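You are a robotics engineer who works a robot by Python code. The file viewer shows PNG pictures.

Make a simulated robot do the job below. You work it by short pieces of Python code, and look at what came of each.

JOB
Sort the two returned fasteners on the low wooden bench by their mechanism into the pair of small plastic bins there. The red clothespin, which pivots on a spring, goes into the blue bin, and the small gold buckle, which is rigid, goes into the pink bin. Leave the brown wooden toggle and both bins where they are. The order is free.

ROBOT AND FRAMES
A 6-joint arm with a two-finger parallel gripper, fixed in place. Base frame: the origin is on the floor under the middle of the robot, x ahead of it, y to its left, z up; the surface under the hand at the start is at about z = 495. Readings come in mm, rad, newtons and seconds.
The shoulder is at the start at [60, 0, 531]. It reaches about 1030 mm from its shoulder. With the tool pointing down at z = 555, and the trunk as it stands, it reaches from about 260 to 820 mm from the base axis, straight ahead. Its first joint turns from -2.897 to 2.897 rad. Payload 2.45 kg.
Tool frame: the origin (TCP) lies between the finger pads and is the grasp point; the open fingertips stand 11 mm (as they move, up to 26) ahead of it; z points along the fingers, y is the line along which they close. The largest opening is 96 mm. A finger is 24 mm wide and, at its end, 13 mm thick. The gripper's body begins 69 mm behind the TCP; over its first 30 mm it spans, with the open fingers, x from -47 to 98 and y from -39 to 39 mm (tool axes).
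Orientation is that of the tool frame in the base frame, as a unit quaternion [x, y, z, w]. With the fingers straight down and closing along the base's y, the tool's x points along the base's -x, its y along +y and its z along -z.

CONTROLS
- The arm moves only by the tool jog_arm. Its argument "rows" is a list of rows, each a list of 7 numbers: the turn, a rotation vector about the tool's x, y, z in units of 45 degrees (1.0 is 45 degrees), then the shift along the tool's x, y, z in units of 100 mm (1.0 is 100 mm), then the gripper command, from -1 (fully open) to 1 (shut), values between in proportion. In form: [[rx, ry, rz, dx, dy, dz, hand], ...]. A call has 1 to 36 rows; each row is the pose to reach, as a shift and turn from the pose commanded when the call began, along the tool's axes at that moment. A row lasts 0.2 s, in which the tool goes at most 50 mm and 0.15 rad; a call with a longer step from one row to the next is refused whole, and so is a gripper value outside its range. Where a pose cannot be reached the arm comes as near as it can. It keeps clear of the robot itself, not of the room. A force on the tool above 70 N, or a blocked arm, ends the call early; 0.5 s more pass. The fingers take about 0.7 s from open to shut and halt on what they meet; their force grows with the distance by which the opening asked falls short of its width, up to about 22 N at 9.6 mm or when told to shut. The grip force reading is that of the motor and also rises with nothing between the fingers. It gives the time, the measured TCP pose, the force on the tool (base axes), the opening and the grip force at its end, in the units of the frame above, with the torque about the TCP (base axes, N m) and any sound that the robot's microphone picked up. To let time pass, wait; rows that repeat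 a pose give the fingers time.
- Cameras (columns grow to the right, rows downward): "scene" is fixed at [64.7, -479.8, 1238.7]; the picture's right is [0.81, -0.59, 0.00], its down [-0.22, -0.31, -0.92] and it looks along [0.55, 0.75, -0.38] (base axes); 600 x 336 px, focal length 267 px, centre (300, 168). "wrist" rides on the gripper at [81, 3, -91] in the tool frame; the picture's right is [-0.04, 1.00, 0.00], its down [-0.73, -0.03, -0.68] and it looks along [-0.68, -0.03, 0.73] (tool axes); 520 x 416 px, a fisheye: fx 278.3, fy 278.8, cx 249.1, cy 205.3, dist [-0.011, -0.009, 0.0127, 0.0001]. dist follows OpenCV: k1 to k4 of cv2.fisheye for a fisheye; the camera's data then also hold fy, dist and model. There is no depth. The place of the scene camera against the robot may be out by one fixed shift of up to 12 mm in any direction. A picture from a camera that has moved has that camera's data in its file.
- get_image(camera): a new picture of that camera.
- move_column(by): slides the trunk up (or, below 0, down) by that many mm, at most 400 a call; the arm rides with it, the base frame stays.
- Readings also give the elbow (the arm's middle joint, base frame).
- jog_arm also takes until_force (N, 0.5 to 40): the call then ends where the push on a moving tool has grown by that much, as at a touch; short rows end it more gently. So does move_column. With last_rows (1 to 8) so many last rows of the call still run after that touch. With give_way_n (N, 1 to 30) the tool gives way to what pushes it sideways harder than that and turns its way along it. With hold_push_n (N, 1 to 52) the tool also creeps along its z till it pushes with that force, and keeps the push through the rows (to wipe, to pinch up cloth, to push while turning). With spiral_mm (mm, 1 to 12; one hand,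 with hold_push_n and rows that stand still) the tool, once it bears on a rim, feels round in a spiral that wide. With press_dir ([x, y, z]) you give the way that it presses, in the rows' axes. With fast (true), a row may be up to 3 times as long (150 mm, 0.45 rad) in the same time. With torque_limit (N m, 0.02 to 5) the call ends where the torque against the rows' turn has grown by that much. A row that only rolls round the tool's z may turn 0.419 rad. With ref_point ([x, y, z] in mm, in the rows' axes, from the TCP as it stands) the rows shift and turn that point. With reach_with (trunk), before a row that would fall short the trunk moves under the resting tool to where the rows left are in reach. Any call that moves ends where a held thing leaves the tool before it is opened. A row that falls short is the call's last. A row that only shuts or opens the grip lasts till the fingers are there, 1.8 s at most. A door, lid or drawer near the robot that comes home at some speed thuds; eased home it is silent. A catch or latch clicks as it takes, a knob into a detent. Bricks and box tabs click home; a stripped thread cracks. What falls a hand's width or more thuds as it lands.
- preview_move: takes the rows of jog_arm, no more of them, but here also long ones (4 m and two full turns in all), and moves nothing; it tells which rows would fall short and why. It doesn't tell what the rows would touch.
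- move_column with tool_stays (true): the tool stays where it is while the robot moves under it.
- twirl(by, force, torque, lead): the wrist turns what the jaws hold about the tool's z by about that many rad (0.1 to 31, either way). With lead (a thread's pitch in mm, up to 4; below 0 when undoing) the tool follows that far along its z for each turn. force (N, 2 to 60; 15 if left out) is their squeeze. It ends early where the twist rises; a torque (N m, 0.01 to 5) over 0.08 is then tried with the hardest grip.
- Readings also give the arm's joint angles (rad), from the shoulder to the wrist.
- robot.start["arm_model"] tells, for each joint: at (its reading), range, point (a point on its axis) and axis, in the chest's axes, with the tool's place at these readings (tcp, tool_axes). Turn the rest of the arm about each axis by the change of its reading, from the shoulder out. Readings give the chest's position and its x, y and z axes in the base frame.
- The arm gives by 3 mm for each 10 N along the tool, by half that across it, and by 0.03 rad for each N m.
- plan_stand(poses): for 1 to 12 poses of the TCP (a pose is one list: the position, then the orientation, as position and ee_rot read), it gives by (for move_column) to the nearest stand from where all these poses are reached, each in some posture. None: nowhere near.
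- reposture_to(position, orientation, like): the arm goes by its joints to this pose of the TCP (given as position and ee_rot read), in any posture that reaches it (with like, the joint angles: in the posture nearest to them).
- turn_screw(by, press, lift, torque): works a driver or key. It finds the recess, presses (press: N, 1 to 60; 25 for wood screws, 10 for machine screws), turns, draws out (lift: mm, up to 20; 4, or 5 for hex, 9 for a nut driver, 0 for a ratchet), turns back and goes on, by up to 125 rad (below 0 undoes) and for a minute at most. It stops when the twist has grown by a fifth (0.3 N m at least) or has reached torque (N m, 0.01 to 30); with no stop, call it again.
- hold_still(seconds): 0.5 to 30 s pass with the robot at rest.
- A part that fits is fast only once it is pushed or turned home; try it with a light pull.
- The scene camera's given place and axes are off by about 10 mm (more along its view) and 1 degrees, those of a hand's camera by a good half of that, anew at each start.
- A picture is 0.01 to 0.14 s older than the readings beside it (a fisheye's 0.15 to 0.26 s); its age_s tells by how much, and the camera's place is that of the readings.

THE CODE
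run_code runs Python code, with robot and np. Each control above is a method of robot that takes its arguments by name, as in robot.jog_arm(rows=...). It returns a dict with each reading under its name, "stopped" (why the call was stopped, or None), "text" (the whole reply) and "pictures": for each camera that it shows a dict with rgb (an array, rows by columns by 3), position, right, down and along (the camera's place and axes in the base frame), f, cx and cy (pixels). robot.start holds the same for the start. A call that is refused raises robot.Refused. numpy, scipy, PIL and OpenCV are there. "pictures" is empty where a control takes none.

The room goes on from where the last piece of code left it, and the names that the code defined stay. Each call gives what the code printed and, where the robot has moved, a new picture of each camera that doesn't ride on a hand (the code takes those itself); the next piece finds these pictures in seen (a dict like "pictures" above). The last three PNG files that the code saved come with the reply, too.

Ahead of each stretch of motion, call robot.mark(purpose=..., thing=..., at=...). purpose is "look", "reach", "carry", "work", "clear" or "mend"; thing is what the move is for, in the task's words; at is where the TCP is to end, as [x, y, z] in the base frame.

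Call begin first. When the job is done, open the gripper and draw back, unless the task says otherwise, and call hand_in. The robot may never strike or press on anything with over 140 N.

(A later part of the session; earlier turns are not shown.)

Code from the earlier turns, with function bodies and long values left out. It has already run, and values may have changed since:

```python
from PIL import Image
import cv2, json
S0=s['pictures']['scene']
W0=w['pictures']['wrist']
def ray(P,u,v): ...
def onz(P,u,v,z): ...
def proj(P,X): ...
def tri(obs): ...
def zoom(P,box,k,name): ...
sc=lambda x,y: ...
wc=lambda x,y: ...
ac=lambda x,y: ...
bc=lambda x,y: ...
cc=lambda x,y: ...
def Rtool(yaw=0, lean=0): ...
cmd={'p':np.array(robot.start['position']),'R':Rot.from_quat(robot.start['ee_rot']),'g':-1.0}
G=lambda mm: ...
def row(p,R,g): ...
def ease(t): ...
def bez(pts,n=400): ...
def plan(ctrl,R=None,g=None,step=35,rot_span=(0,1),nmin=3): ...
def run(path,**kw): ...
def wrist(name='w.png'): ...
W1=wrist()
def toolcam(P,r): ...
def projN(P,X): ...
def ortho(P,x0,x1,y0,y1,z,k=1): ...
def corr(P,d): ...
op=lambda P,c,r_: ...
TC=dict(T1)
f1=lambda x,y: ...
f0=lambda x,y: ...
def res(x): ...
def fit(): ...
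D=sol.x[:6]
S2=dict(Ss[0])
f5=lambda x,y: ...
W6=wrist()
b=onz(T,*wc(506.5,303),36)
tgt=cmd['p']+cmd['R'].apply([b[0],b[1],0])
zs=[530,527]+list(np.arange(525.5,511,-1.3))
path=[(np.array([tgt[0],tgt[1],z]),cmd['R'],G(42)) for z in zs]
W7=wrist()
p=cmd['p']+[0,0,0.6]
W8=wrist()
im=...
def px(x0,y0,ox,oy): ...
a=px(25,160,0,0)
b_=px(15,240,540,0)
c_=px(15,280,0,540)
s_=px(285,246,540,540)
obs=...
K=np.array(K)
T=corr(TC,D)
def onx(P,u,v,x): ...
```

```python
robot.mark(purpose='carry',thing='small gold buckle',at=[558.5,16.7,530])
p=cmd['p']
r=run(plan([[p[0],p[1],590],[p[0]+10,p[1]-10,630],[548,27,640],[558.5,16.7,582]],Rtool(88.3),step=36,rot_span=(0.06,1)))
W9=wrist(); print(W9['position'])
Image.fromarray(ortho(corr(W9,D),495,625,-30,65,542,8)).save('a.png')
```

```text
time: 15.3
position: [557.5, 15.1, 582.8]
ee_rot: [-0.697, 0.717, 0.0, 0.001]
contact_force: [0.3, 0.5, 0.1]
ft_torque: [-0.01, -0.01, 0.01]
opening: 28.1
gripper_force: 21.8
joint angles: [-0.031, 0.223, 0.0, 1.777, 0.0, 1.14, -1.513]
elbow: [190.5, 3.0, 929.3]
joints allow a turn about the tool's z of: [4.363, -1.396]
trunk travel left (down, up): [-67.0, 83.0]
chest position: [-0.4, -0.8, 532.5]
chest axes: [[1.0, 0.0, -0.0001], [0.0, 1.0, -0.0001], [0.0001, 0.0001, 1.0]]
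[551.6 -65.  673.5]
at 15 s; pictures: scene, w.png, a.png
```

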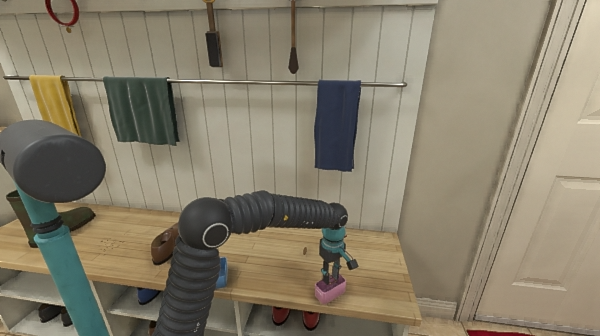

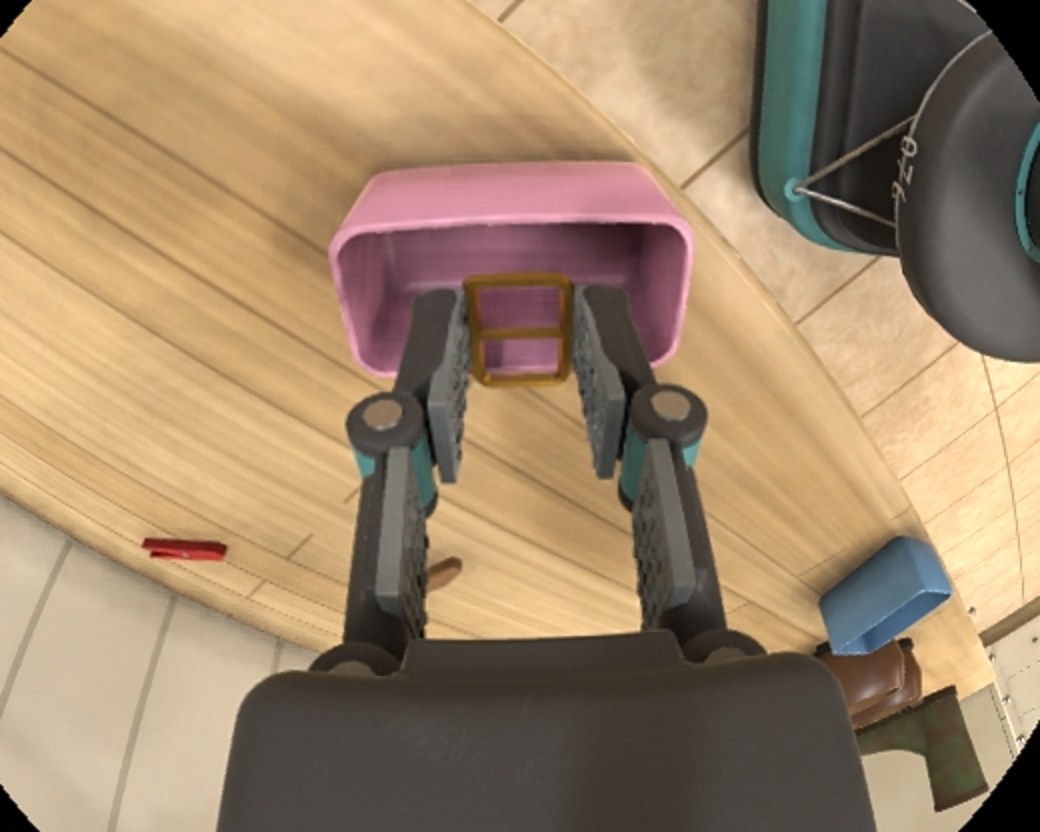

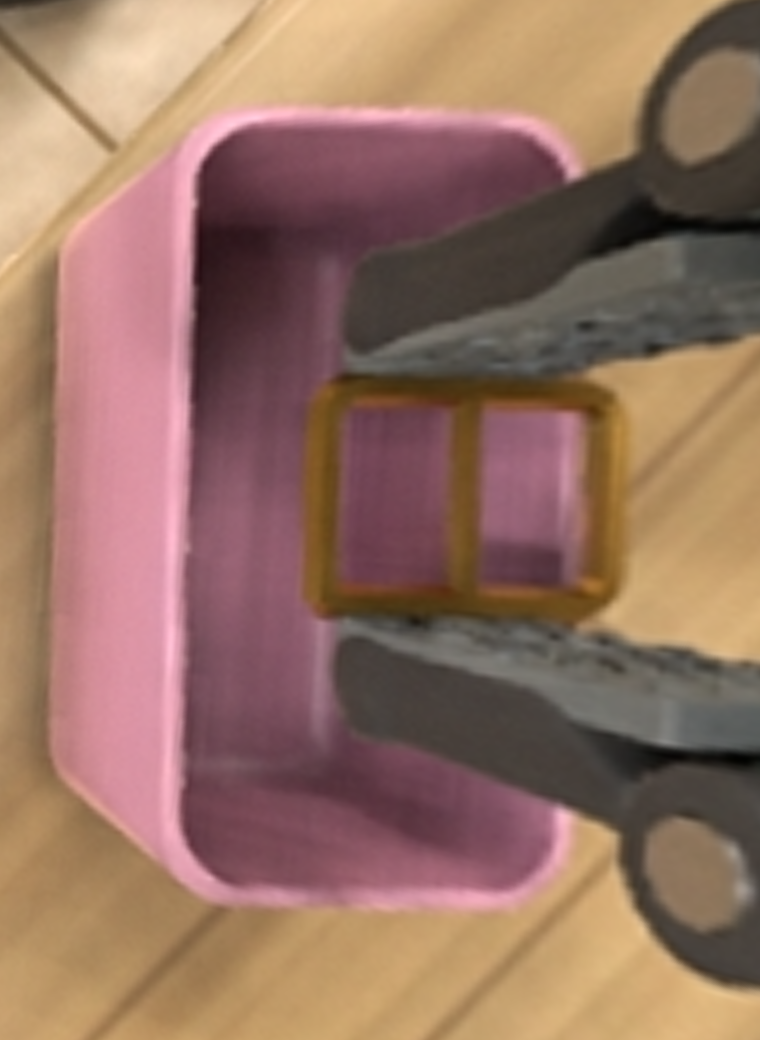

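```python
r=run(plan([[558.6,16.6,526]],step=16))
W10=wrist()
```

```text
time: 17.0
position: [557.5, 16.7, 527.3]
ee_rot: [-0.697, 0.717, 0.0, 0.002]
contact_force: [0.1, -0.2, 0.0]
ft_torque: [0.04, -0.02, -0.03]
opening: 28.1
gripper_force: 21.8
joint angles: [-0.033, 0.274, 0.0, 1.861, 0.0, 1.005, -1.51]
elbow: [210.8, 6.7, 920.5]
joints allow a turn about the tool's z of: [4.363, -1.396]
trunk travel left (down, up): [-67.0, 83.0]
chest position: [-0.4, -0.8, 532.5]
chest axes: [[1.0, 0.0, -0.0001], [0.0, 1.0, -0.0001], [0.0001, 0.0001, 1.0]]
at 17 s; pictures: scene, w.png
```

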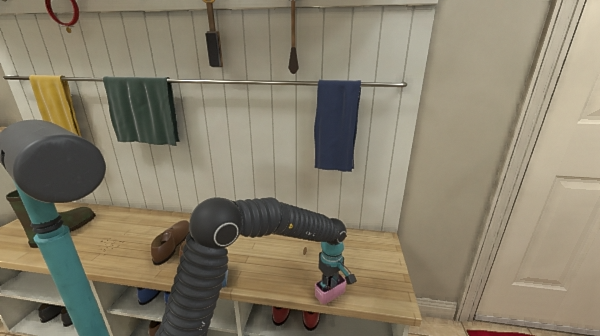

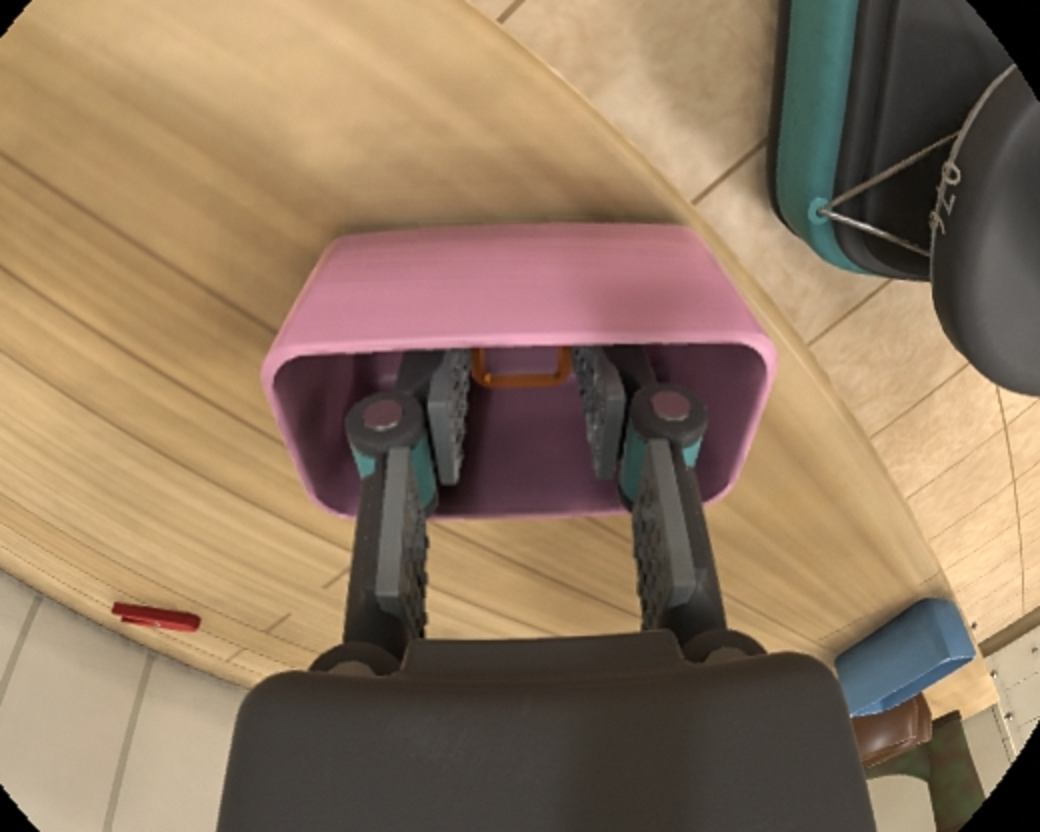

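```python
robot.mark(purpose='clear',thing='small gold buckle',at=[558.6,16.6,595])
p=cmd['p'].copy()
path=[(p,cmd['R'],G(39))]+[(q[0],q[1],G(39)) for q in plan([[p[0],p[1],595]],step=28)]
r=run(path)
W11=wrist()
W0c,W9c=corr(W0,D),corr(W9,D)
print('jaw',tri([(W0c,*bc(365,312)),(W9c,*wc(226,551))]),'tail',tri([(W0c,*bc(445,505)),(W9c,*wc(147,548))]))
print('wall',[onz(W9c,*wc(*q),495) for q in [(70,538),(175,595),(280,637)]])
# towel corners on planes x+y=c
for c in (1060,1090):
  for u,v in [(315,168),(353,171),(318,80),(361,81),(406,85)]:
    d=ray(S0,u,v);P=S0['position'];t=(c-P[0]-P[1])/(d[0]+d[1]);print(c,P+t*d)
```

```text
time: 18.9
position: [556.5, 15.1, 596.9]
ee_rot: [-0.697, 0.717, 0.0, 0.002]
contact_force: [-0.5, 0.0, 0.0]
ft_torque: [0.0, 0.02, -0.01]
opening: 39.2
gripper_force: 0.0
joint angles: [-0.031, 0.213, 0.0, 1.754, 0.0, 1.173, -1.511]
elbow: [185.4, 5.4, 929.1]
joints allow a turn about the tool's z of: [4.363, -1.396]
trunk travel left (down, up): [-67.0, 83.0]
chest position: [-0.4, -0.8, 532.5]
chest axes: [[1.0, 0.0, -0.0001], [0.0, 1.0, -0.0001], [0.0001, 0.0001, 1.0]]
jaw (array([757.1, 212.7, 495. ]), [np.float64(0.4784760407061741), np.float64(0.47847604070614685)]) tail (array([827.6, 213.6, 496.2]), [np.float64(0.24434591652043378), np.float64(0.24434591652049256)])
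wall [array([913.6, 211.6, 495. ]), array([844.1, 282.9, 495. ]), array([769.8, 343.3, 495. ])]
1060 [732.6 327.4 807.2]
1060 [844.8 215.2 803.9]
1060 [ 735.1  324.9 1162.3]
1060 [ 846.2  213.8 1160.6]
1060 [ 958.5  101.5 1148.9]
1090 [746.1 343.9 798.5]
1090 [860.6 229.4 795. ]
1090 [ 748.7  341.3 1160.8]
1090 [ 862.1  227.9 1159. ]
1090 [ 976.7  113.3 1147. ]
at 19 s; pictures: scene, w.png
```

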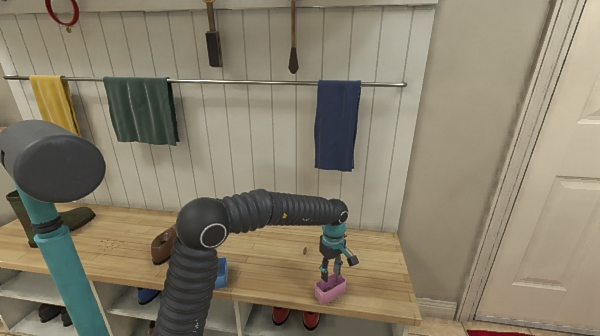

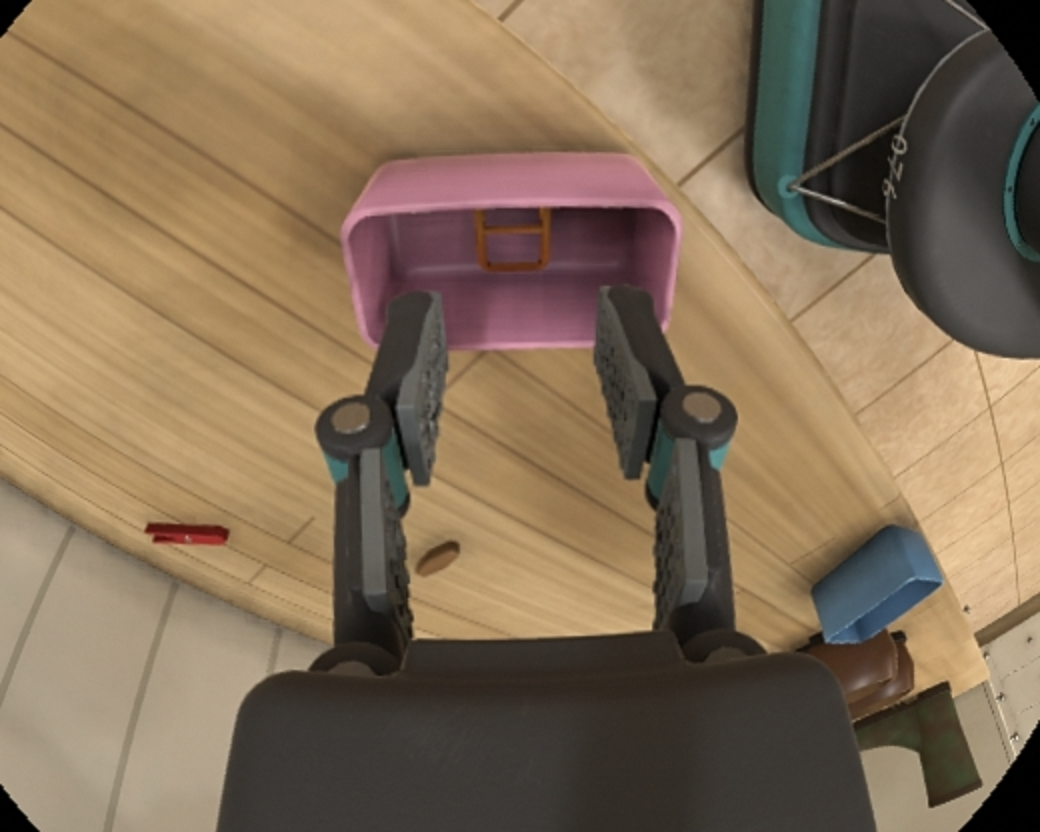

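```python
Rp=Rtool(0.7,10)
path=plan([[640,110,605],[760,210,610],[772.6,213,563]],Rp,G(39),step=42,rot_span=(0,0.95))
print(len(path),robot.preview_move(rows=[row(*q) for q in path])['text'])
robot.mark(purpose='reach',thing='red clothespin',at=[779.5,213,524])
r=run(path)
W12=wrist(); Image.fromarray(ortho(corr(W12,D),735,850,170,260,503,8)).save('a.png'); print(W12['position'])
```

```text
20 every row is in reach
time: 23.2
position: [770.4, 211.7, 564.6]
ee_rot: [-0.006, 0.996, -0.001, 0.09]
contact_force: [0.5, 0.5, 0.4]
ft_torque: [-0.01, -0.01, -0.03]
opening: 39.2
gripper_force: 0.1
joint angles: [-0.307, 0.771, 0.0, 0.953, -0.058, 1.248, 0.309]
elbow: [362.6, 97.9, 804.0]
joints allow a turn about the tool's z of: [2.618, -3.316]
trunk travel left (down, up): [-67.0, 83.0]
chest position: [-0.3, -0.8, 532.5]
chest axes: [[1.0, 0.0, -0.0001], [0.0, 1.0, -0.0002], [0.0001, 0.0002, 1.0]]
[674.8 216.3 638.5]
at 23 s; pictures: scene, w.png, a.png
```

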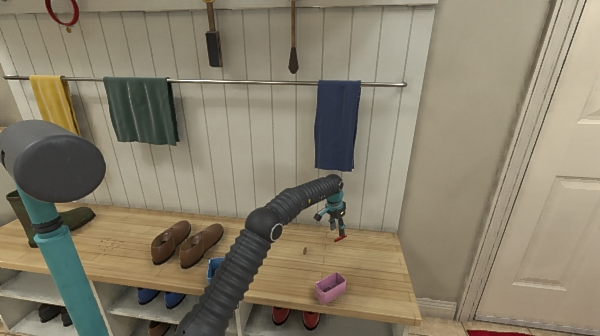

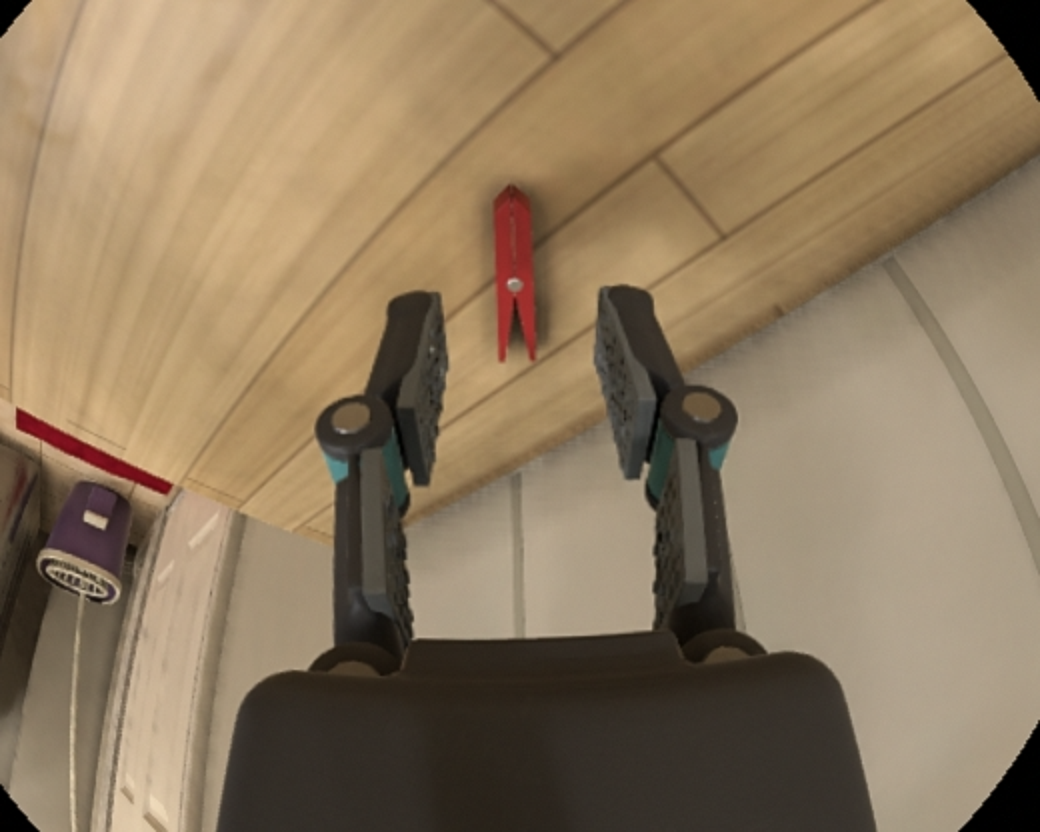

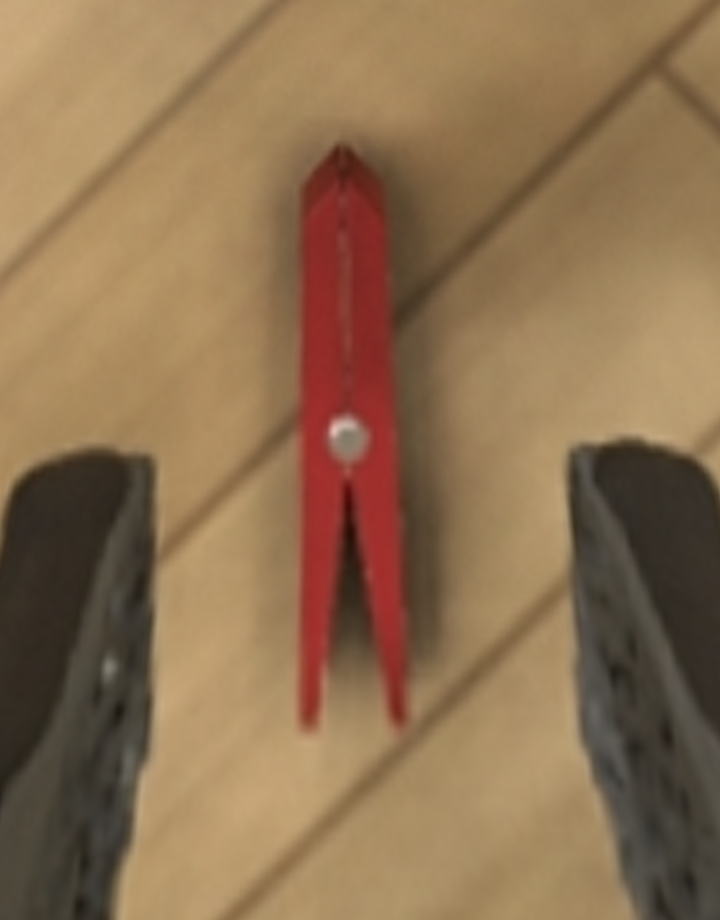

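```python
r=run(plan([[776.5,213.8,523.4]],Rtool(1.1,10),G(30),step=18))
W13=wrist(); print(W13['position'])
```

```text
time: 24.5
position: [775.0, 214.3, 524.3]
ee_rot: [-0.011, 0.996, -0.001, 0.088]
contact_force: [0.4, 0.1, 0.3]
ft_torque: [-0.01, 0.0, -0.04]
opening: 29.9
gripper_force: 0.1
joint angles: [-0.307, 0.803, 0.0, 1.0, -0.058, 1.171, 0.304]
elbow: [372.1, 99.2, 790.5]
joints allow a turn about the tool's z of: [2.618, -3.316]
trunk travel left (down, up): [-67.0, 83.0]
chest position: [-0.3, -0.8, 532.5]
chest axes: [[1.0, 0.0, -0.0001], [0.0, 1.0, -0.0002], [0.0001, 0.0002, 1.0]]
[678.5 218.2 598.6]
at 25 s; pictures: scene, w.png
```

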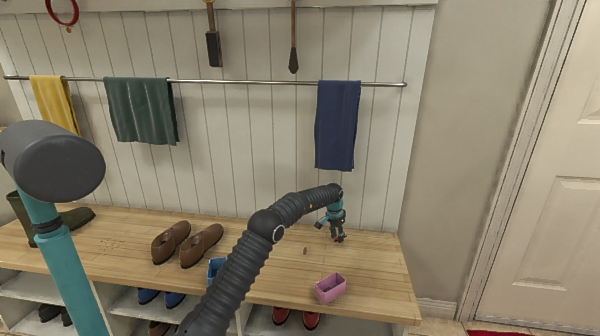

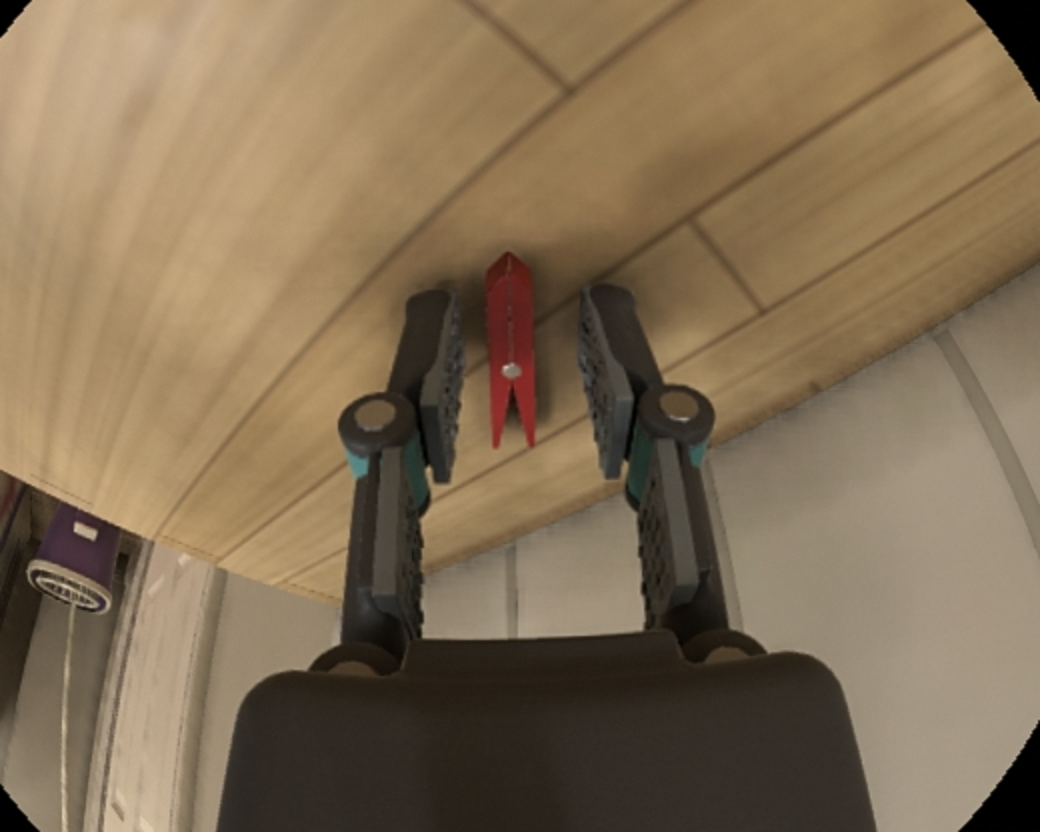

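```python
p=cmd['p']+[0,-2,-0.3]
r=run([(p,cmd['R'],G(20)),(p,cmd['R'],G(3))])
W14=wrist(); Image.fromarray(ortho(corr(W14,D),735,850,170,260,503,8)).save('a.png'); print(W14['position'])
print(tri([(corr(W0,D),*ac(640,580)),(corr(W7,D),*wc(926,408)),(corr(W1,D),*wc(705,48))]))
Image.fromarray(np.hstack([ortho(corr(W,D),210,350,230,385,541,4) for W in (W0,W6)])).save('b.png')
```

```text
time: 25.4
position: [776.6, 212.6, 523.5]
ee_rot: [-0.011, 0.996, -0.001, 0.088]
contact_force: [-0.6, -0.8, 0.3]
ft_torque: [-0.01, 0.03, -0.02]
opening: 13.5
gripper_force: 21.2
joint angles: [-0.304, 0.801, 0.0, 1.002, -0.058, 1.171, 0.302]
elbow: [374.4, 96.0, 791.2]
joints allow a turn about the tool's z of: [2.618, -3.316]
trunk travel left (down, up): [-67.0, 83.0]
chest position: [-0.3, -0.8, 532.5]
chest axes: [[1.0, 0.0, -0.0001], [0.0, 1.0, -0.0002], [0.0001, 0.0002, 1.0]]
[679.7 216.7 598.4]
(array([321. , 334.4, 541. ]), [np.float64(0.3707646248388976), np.float64(0.5820539647389464), np.float64(0.8490301922399696)])
at 25 s; pictures: scene, w.png, a.png, b.png
```

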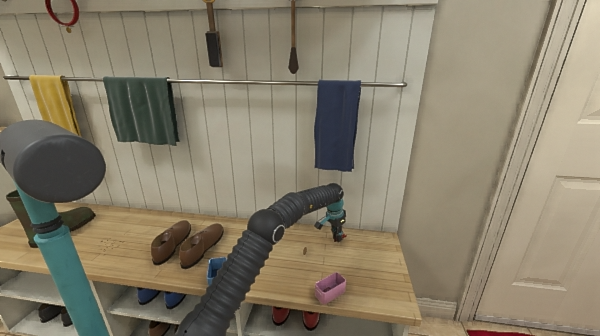

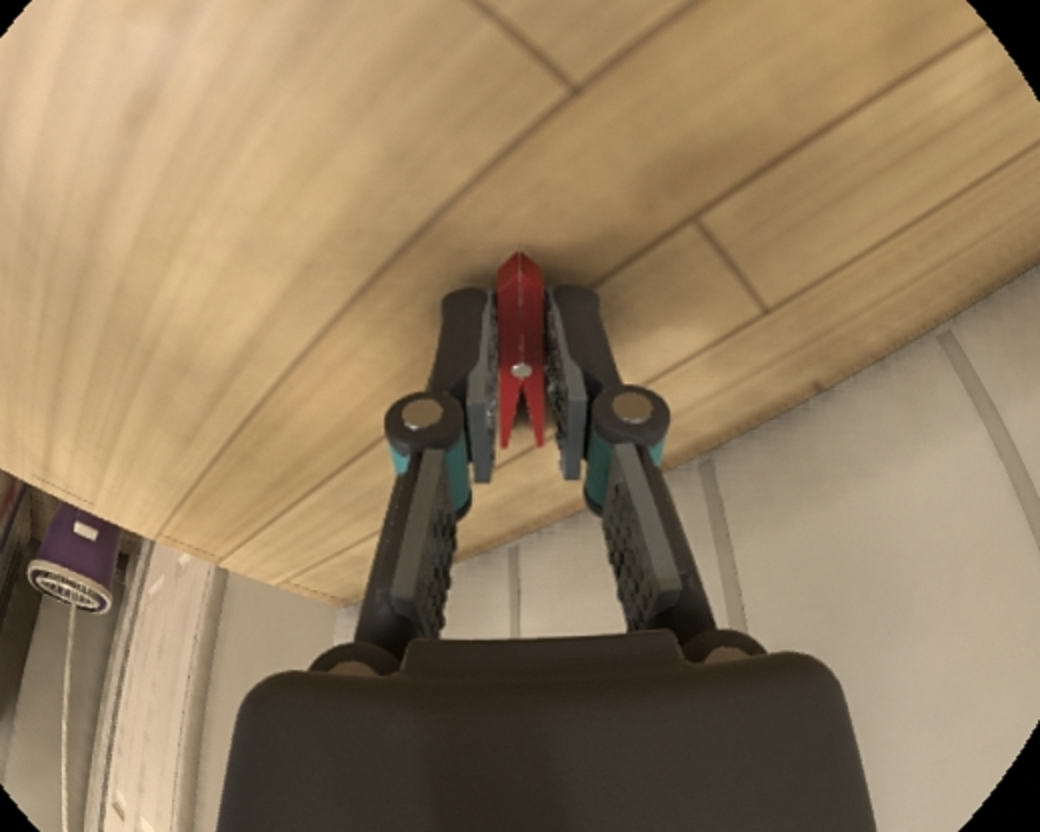

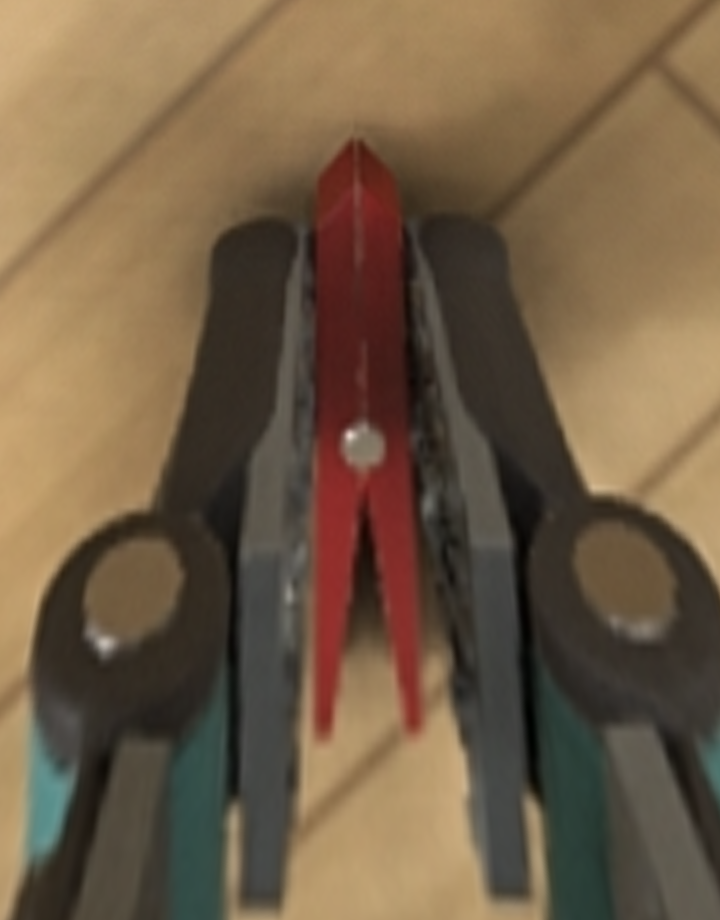

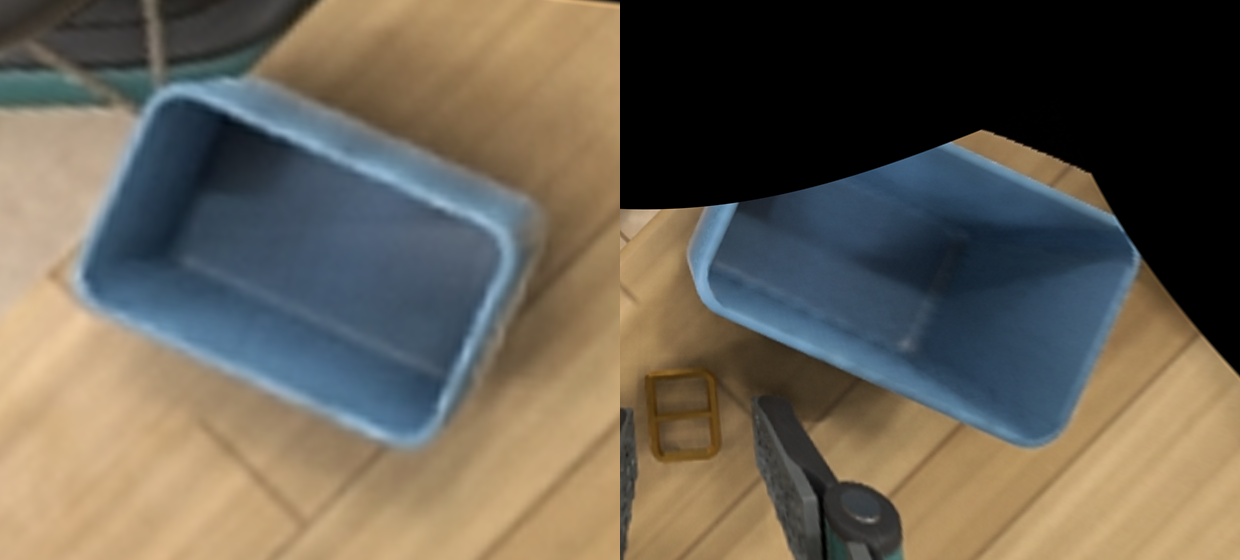

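```python
p=cmd['p']
path=plan([[p[0]-12,p[1],600],[p[0]-60,p[1],625],[300,283,640],[270.3,290.2,586]],Rtool(66.5,10),step=42,rot_span=(0.06,1))
pv=robot.preview_move(rows=[row(*q) for q in path]+[row([270.3,290.2,529],Rtool(66.5,10),cmd['g'])])['text'];print(len(path),pv)
if 'every row' in pv:
    robot.mark(purpose='carry',thing='red clothespin',at=[270.3,290.2,529])
    r=run(path)
    W15=wrist(); print(W15['position']); Image.fromarray(ortho(corr(W15,D),210,350,230,385,541,6)).save('a.png')
```

```text
21 every row is in reach
time: 30.1
position: [268.7, 290.2, 585.5]
ee_rot: [-0.548, 0.832, 0.045, 0.074]
contact_force: [-0.1, -0.4, 0.7]
ft_torque: [-0.05, 0.01, 0.03]
opening: 13.5
gripper_force: 21.5
joint angles: [-0.923, -0.187, 0.0, 2.243, 0.045, 0.918, -0.265]
elbow: [36.5, -31.3, 948.7]
joints allow a turn about the tool's z of: [3.142, -2.618]
trunk travel left (down, up): [-67.0, 83.0]
chest position: [-0.4, -0.8, 532.5]
chest axes: [[1.0, 0.0, 0.0], [0.0, 1.0, -0.0001], [0.0, 0.0001, 1.0]]
[228.3 204.8 661.1]
at 30 s; pictures: scene, w.png, a.png
```

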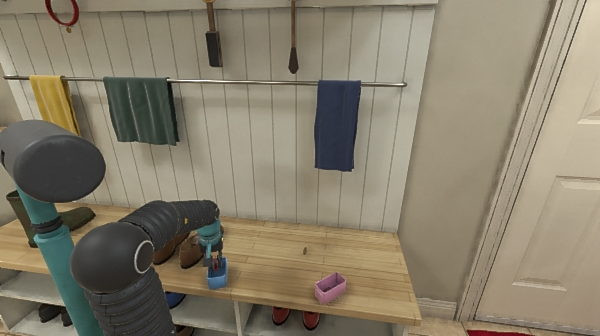

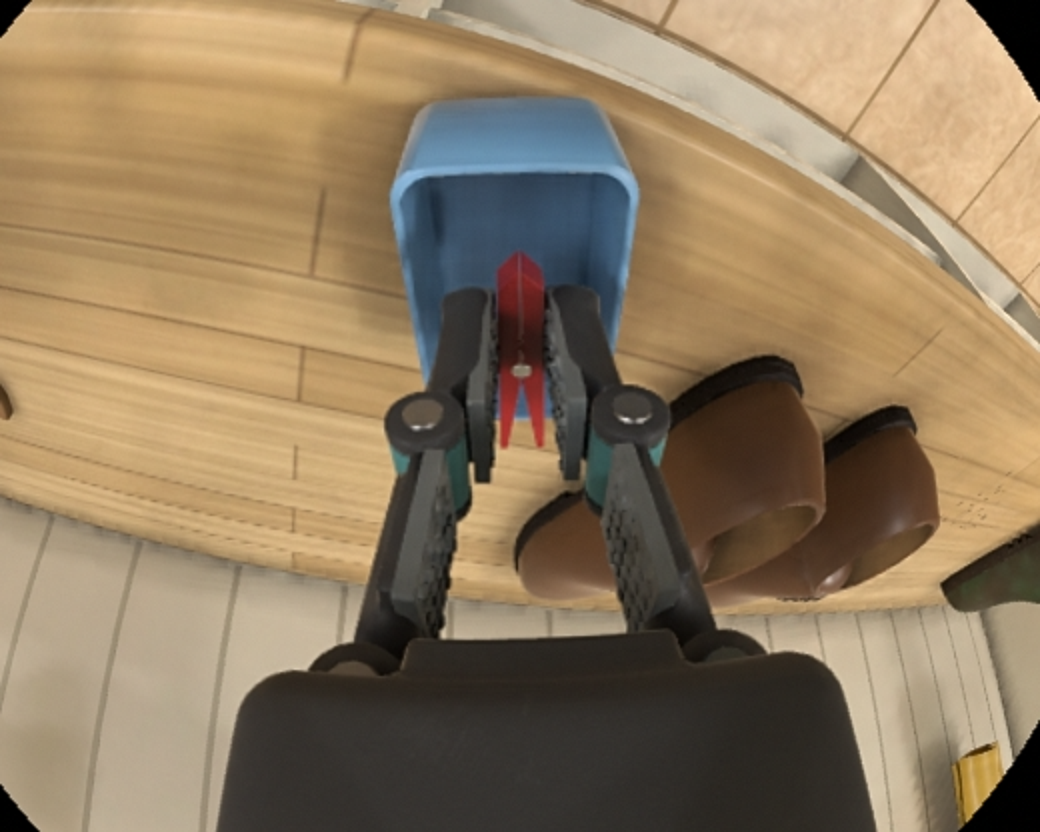

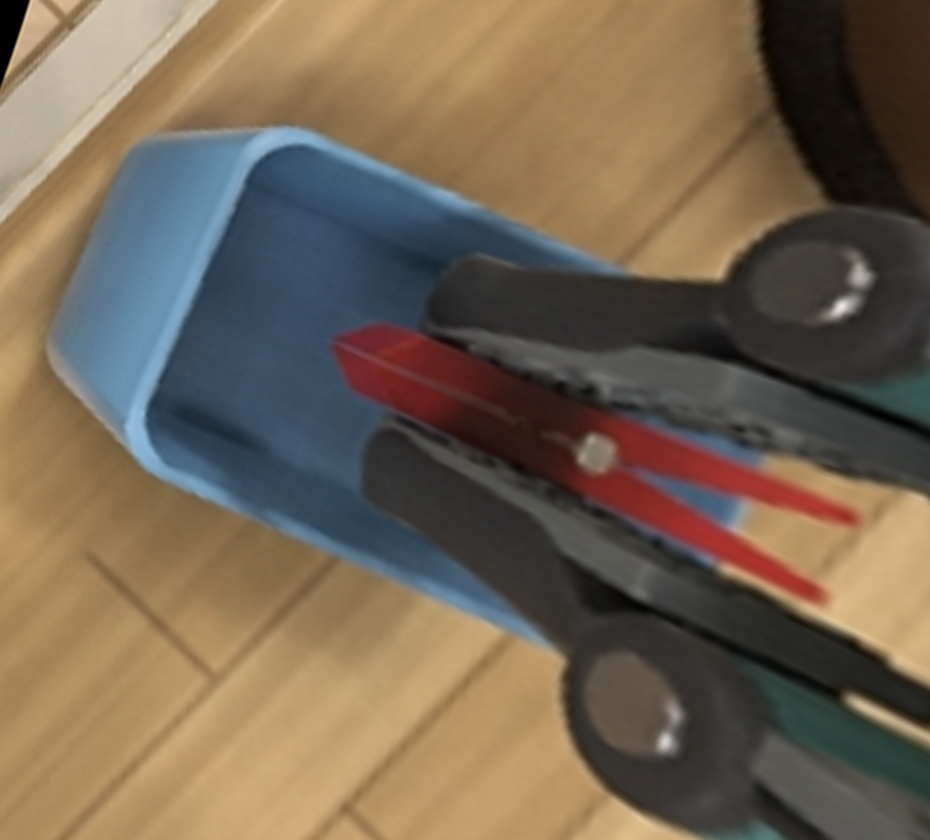

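```python
r=run(plan([[271.8,292.2,570],[271.8,292.2,529]],step=16))
W16=wrist(); print(W16['position'])
```

```text
time: 31.7
position: [272.1, 291.1, 529.2]
ee_rot: [-0.548, 0.832, 0.045, 0.074]
contact_force: [0.2, -0.1, -0.2]
ft_torque: [0.04, -0.01, -0.01]
opening: 13.5
gripper_force: 21.5
joint angles: [-0.92, -0.112, 0.0, 2.337, 0.054, 0.747, -0.281]
elbow: [56.8, -7.6, 947.0]
joints allow a turn about the tool's z of: [3.142, -2.618]
trunk travel left (down, up): [-67.0, 83.0]
chest position: [-0.4, -0.8, 532.5]
chest axes: [[1.0, 0.0, 0.0], [0.0, 1.0, -0.0002], [0.0, 0.0002, 1.0]]
[230.7 206.7 604.9]
at 32 s; pictures: scene, w.png
```

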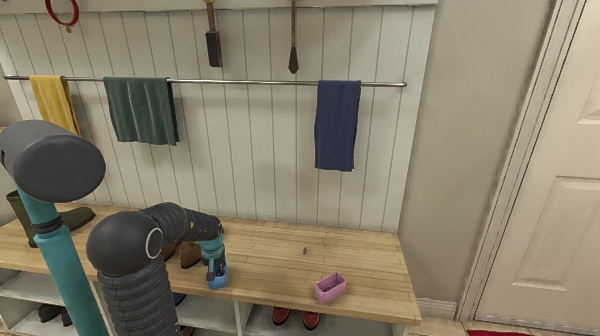

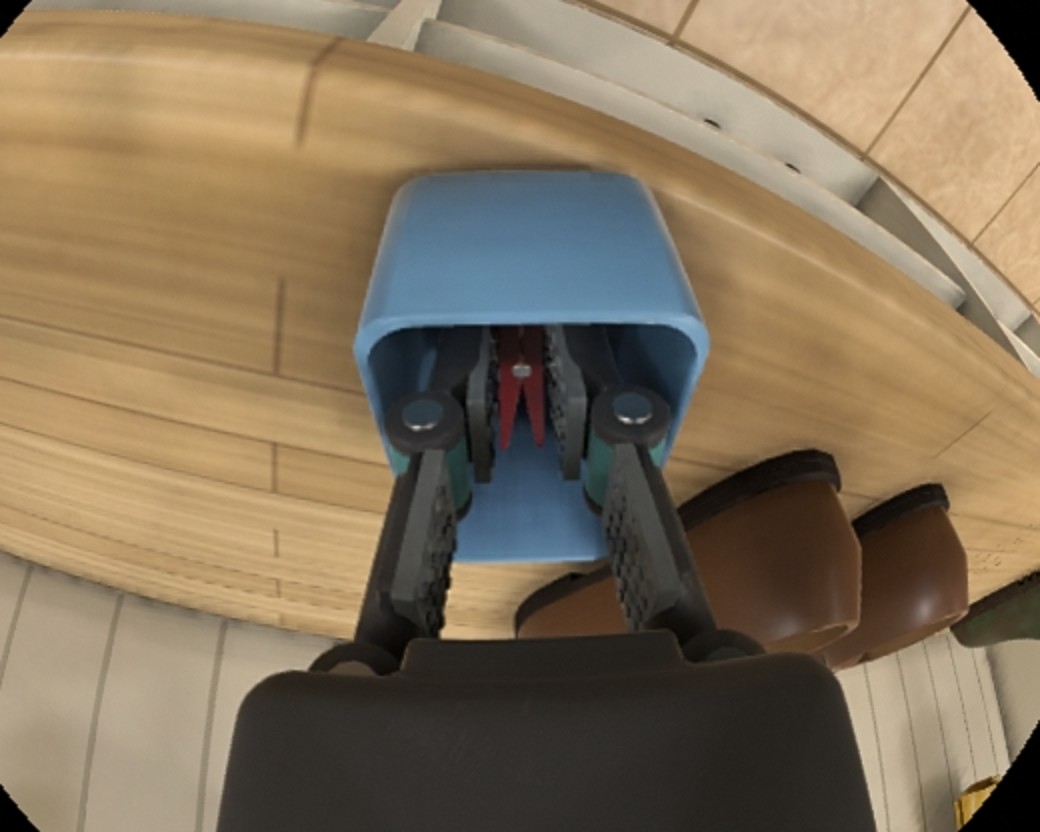

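```python
robot.mark(purpose='clear',thing='red clothespin',at=[278,306,700])
p=cmd['p'].copy()
up=plan([[p[0],p[1],620],[p[0],p[1],660],[278,306,700]],step=36)
path=[(p,cmd['R'],G(20))]+[(q[0],q[1],G(20) if q[0][2]<620 else G(min(96,20+76*(q[0][2]-610)/75))) for q in up]
r=run(path)
W17=wrist()
S3=robot.get_image(camera='scene')['pictures']['scene']
im=np.vstack([S0['rgb'][210:320,170:370],S3['rgb'][210:320,170:370]]);Image.fromarray(im).resize((1000,1100),Image.BICUBIC).save('b.png')
```

```text
time: 34.5
position: [275.5, 307.2, 700.2]
ee_rot: [-0.546, 0.833, 0.046, 0.071]
contact_force: [-0.3, 0.0, -0.4]
ft_torque: [-0.02, -0.03, -0.03]
opening: 25.0
gripper_force: 0.1
joint angles: [-0.934, -0.208, 0.0, 1.955, 0.042, 1.229, -0.241]
elbow: [32.5, -37.5, 945.3]
joints allow a turn about the tool's z of: [3.142, -2.618]
trunk travel left (down, up): [-67.0, 83.0]
chest position: [-0.4, -0.8, 532.5]
chest axes: [[1.0, 0.0, 0.0], [0.0, 1.0, -0.0001], [0.0, 0.0001, 1.0]]
at 35 s; pictures: scene, w.png, b.png
```

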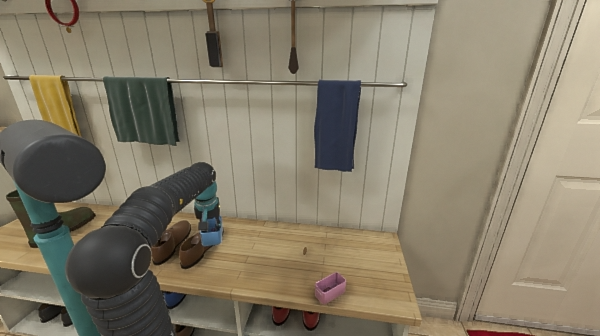

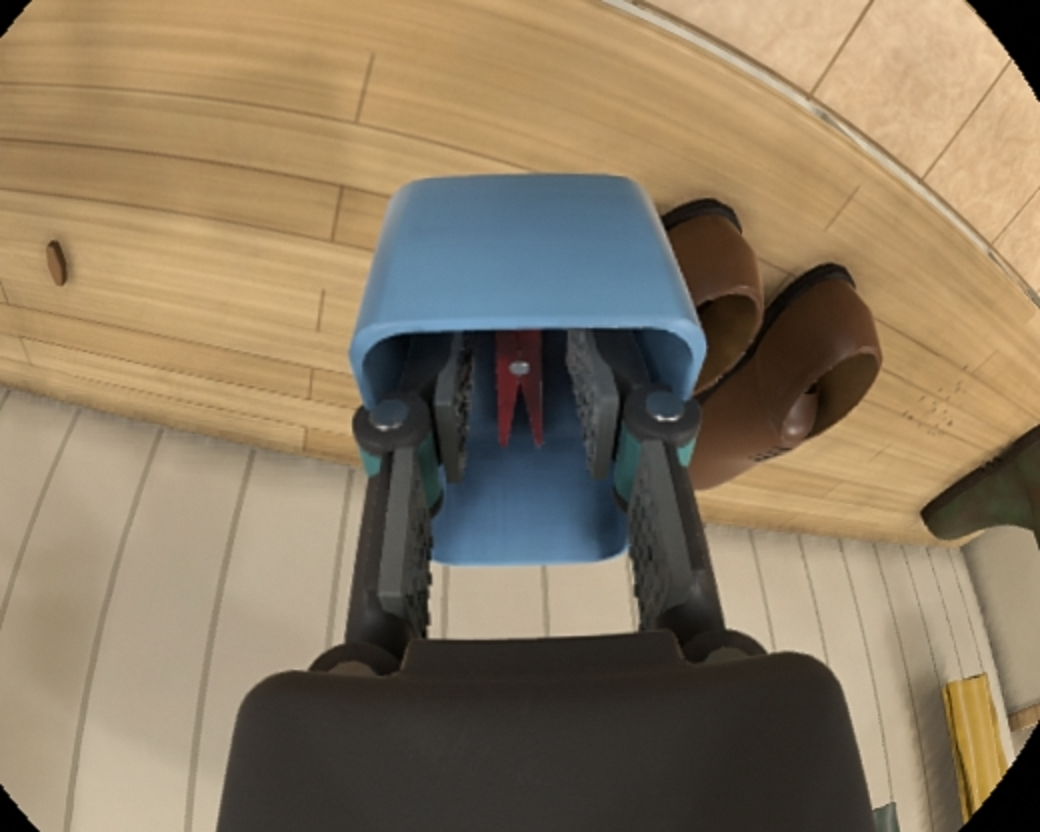

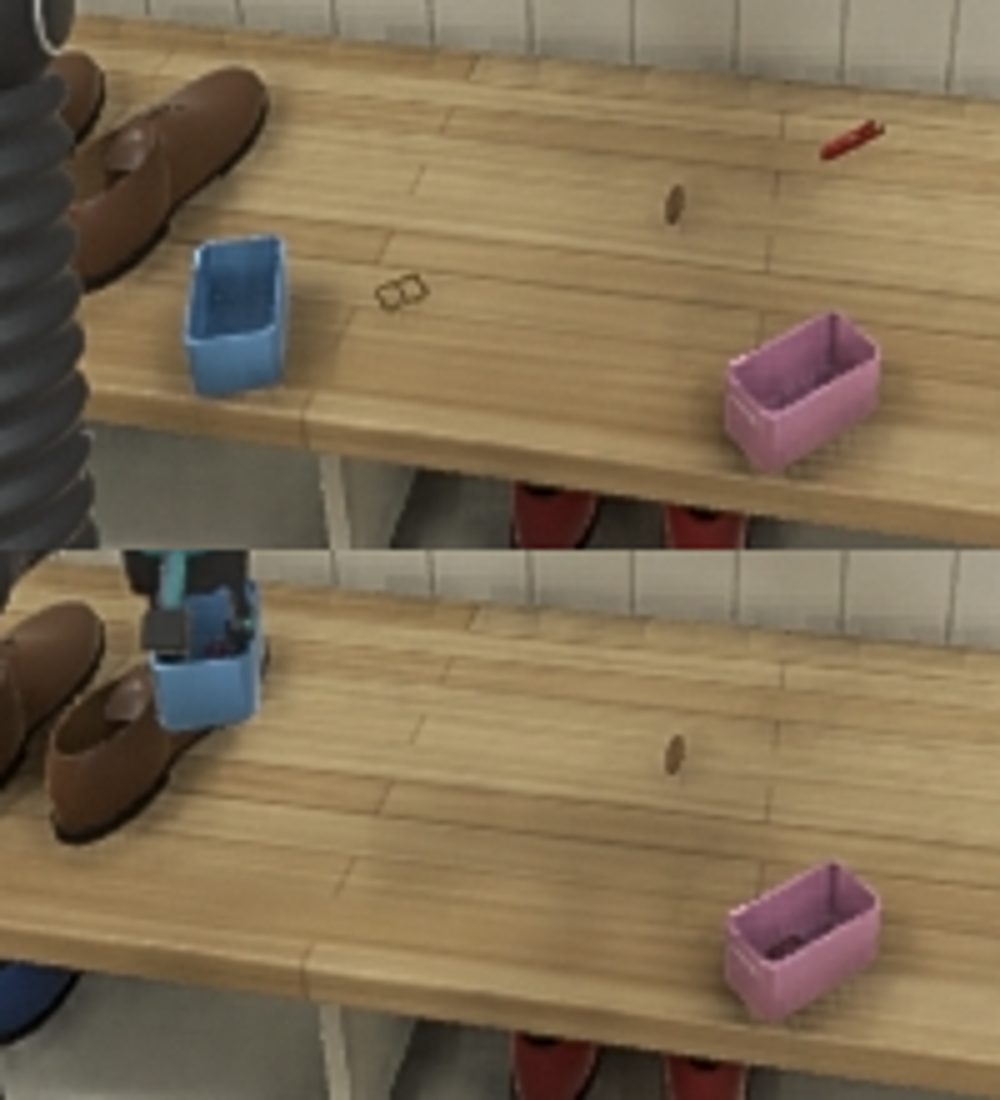

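```python
robot.mark(purpose='mend',thing='blue bin',at=[271.3,291.8,528.3])
r=run(plan([[272,292,650],[271.3,291.8,600],[271.3,291.8,528.3]],step=24))
W18=wrist(); print(W18['position'])
```

```text
time: 38.2
position: [270.7, 292.1, 528.3]
ee_rot: [-0.547, 0.832, 0.046, 0.073]
contact_force: [-0.9, -0.7, 4.4]
ft_torque: [0.02, -0.08, 0.02]
opening: 25.0
gripper_force: 0.0
joint angles: [-0.922, -0.115, 0.0, 2.34, 0.056, 0.747, -0.281]
elbow: [55.7, -4.0, 949.5]
joints allow a turn about the tool's z of: [3.142, -2.618]
trunk travel left (down, up): [-67.0, 83.0]
chest position: [-0.4, -0.8, 532.5]
chest axes: [[1.0, 0.0, 0.0001], [0.0, 1.0, -0.0001], [-0.0001, 0.0001, 1.0]]
[229.8 203.9 604.4]
at 39 s; pictures: scene, w.png
```

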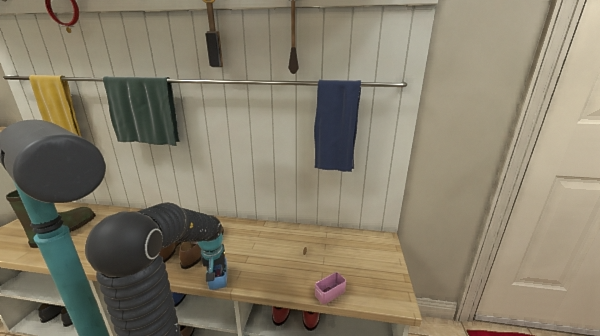

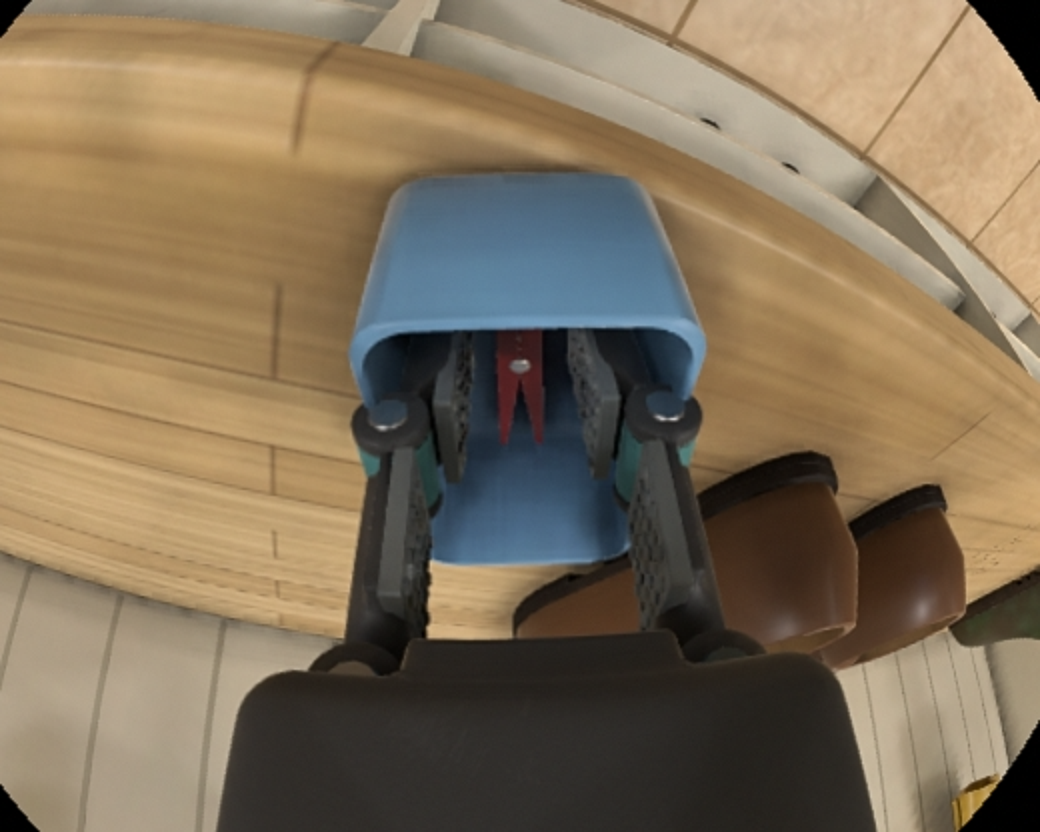

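```python
r=run([(cmd['p'].copy(),cmd['R'],G(16.8))])
W19=wrist(); zoom(W19,(165,140,365,300),5,'a.png')
```

```text
time: 41.3
position: [268.8, 291.6, 527.4]
ee_rot: [-0.547, 0.832, 0.046, 0.074]
contact_force: [0.5, -0.5, -0.3]
mean force: [-0.03, -0.53, 1.92]
ft_torque: [-0.02, 0.0, -0.01]
opening: 16.6
gripper_force: 0.2
joint angles: [-0.923, -0.115, 0.0, 2.342, 0.056, 0.742, -0.279]
elbow: [55.7, -7.0, 946.0]
joints allow a turn about the tool's z of: [3.142, -2.618]
trunk travel left (down, up): [-67.0, 83.0]
chest position: [-0.4, -0.8, 532.4]
chest axes: [[1.0, 0.0, 0.0], [0.0, 1.0, -0.0002], [0.0, 0.0002, 1.0]]
at 41 s; pictures: scene, w.png, a.png
```

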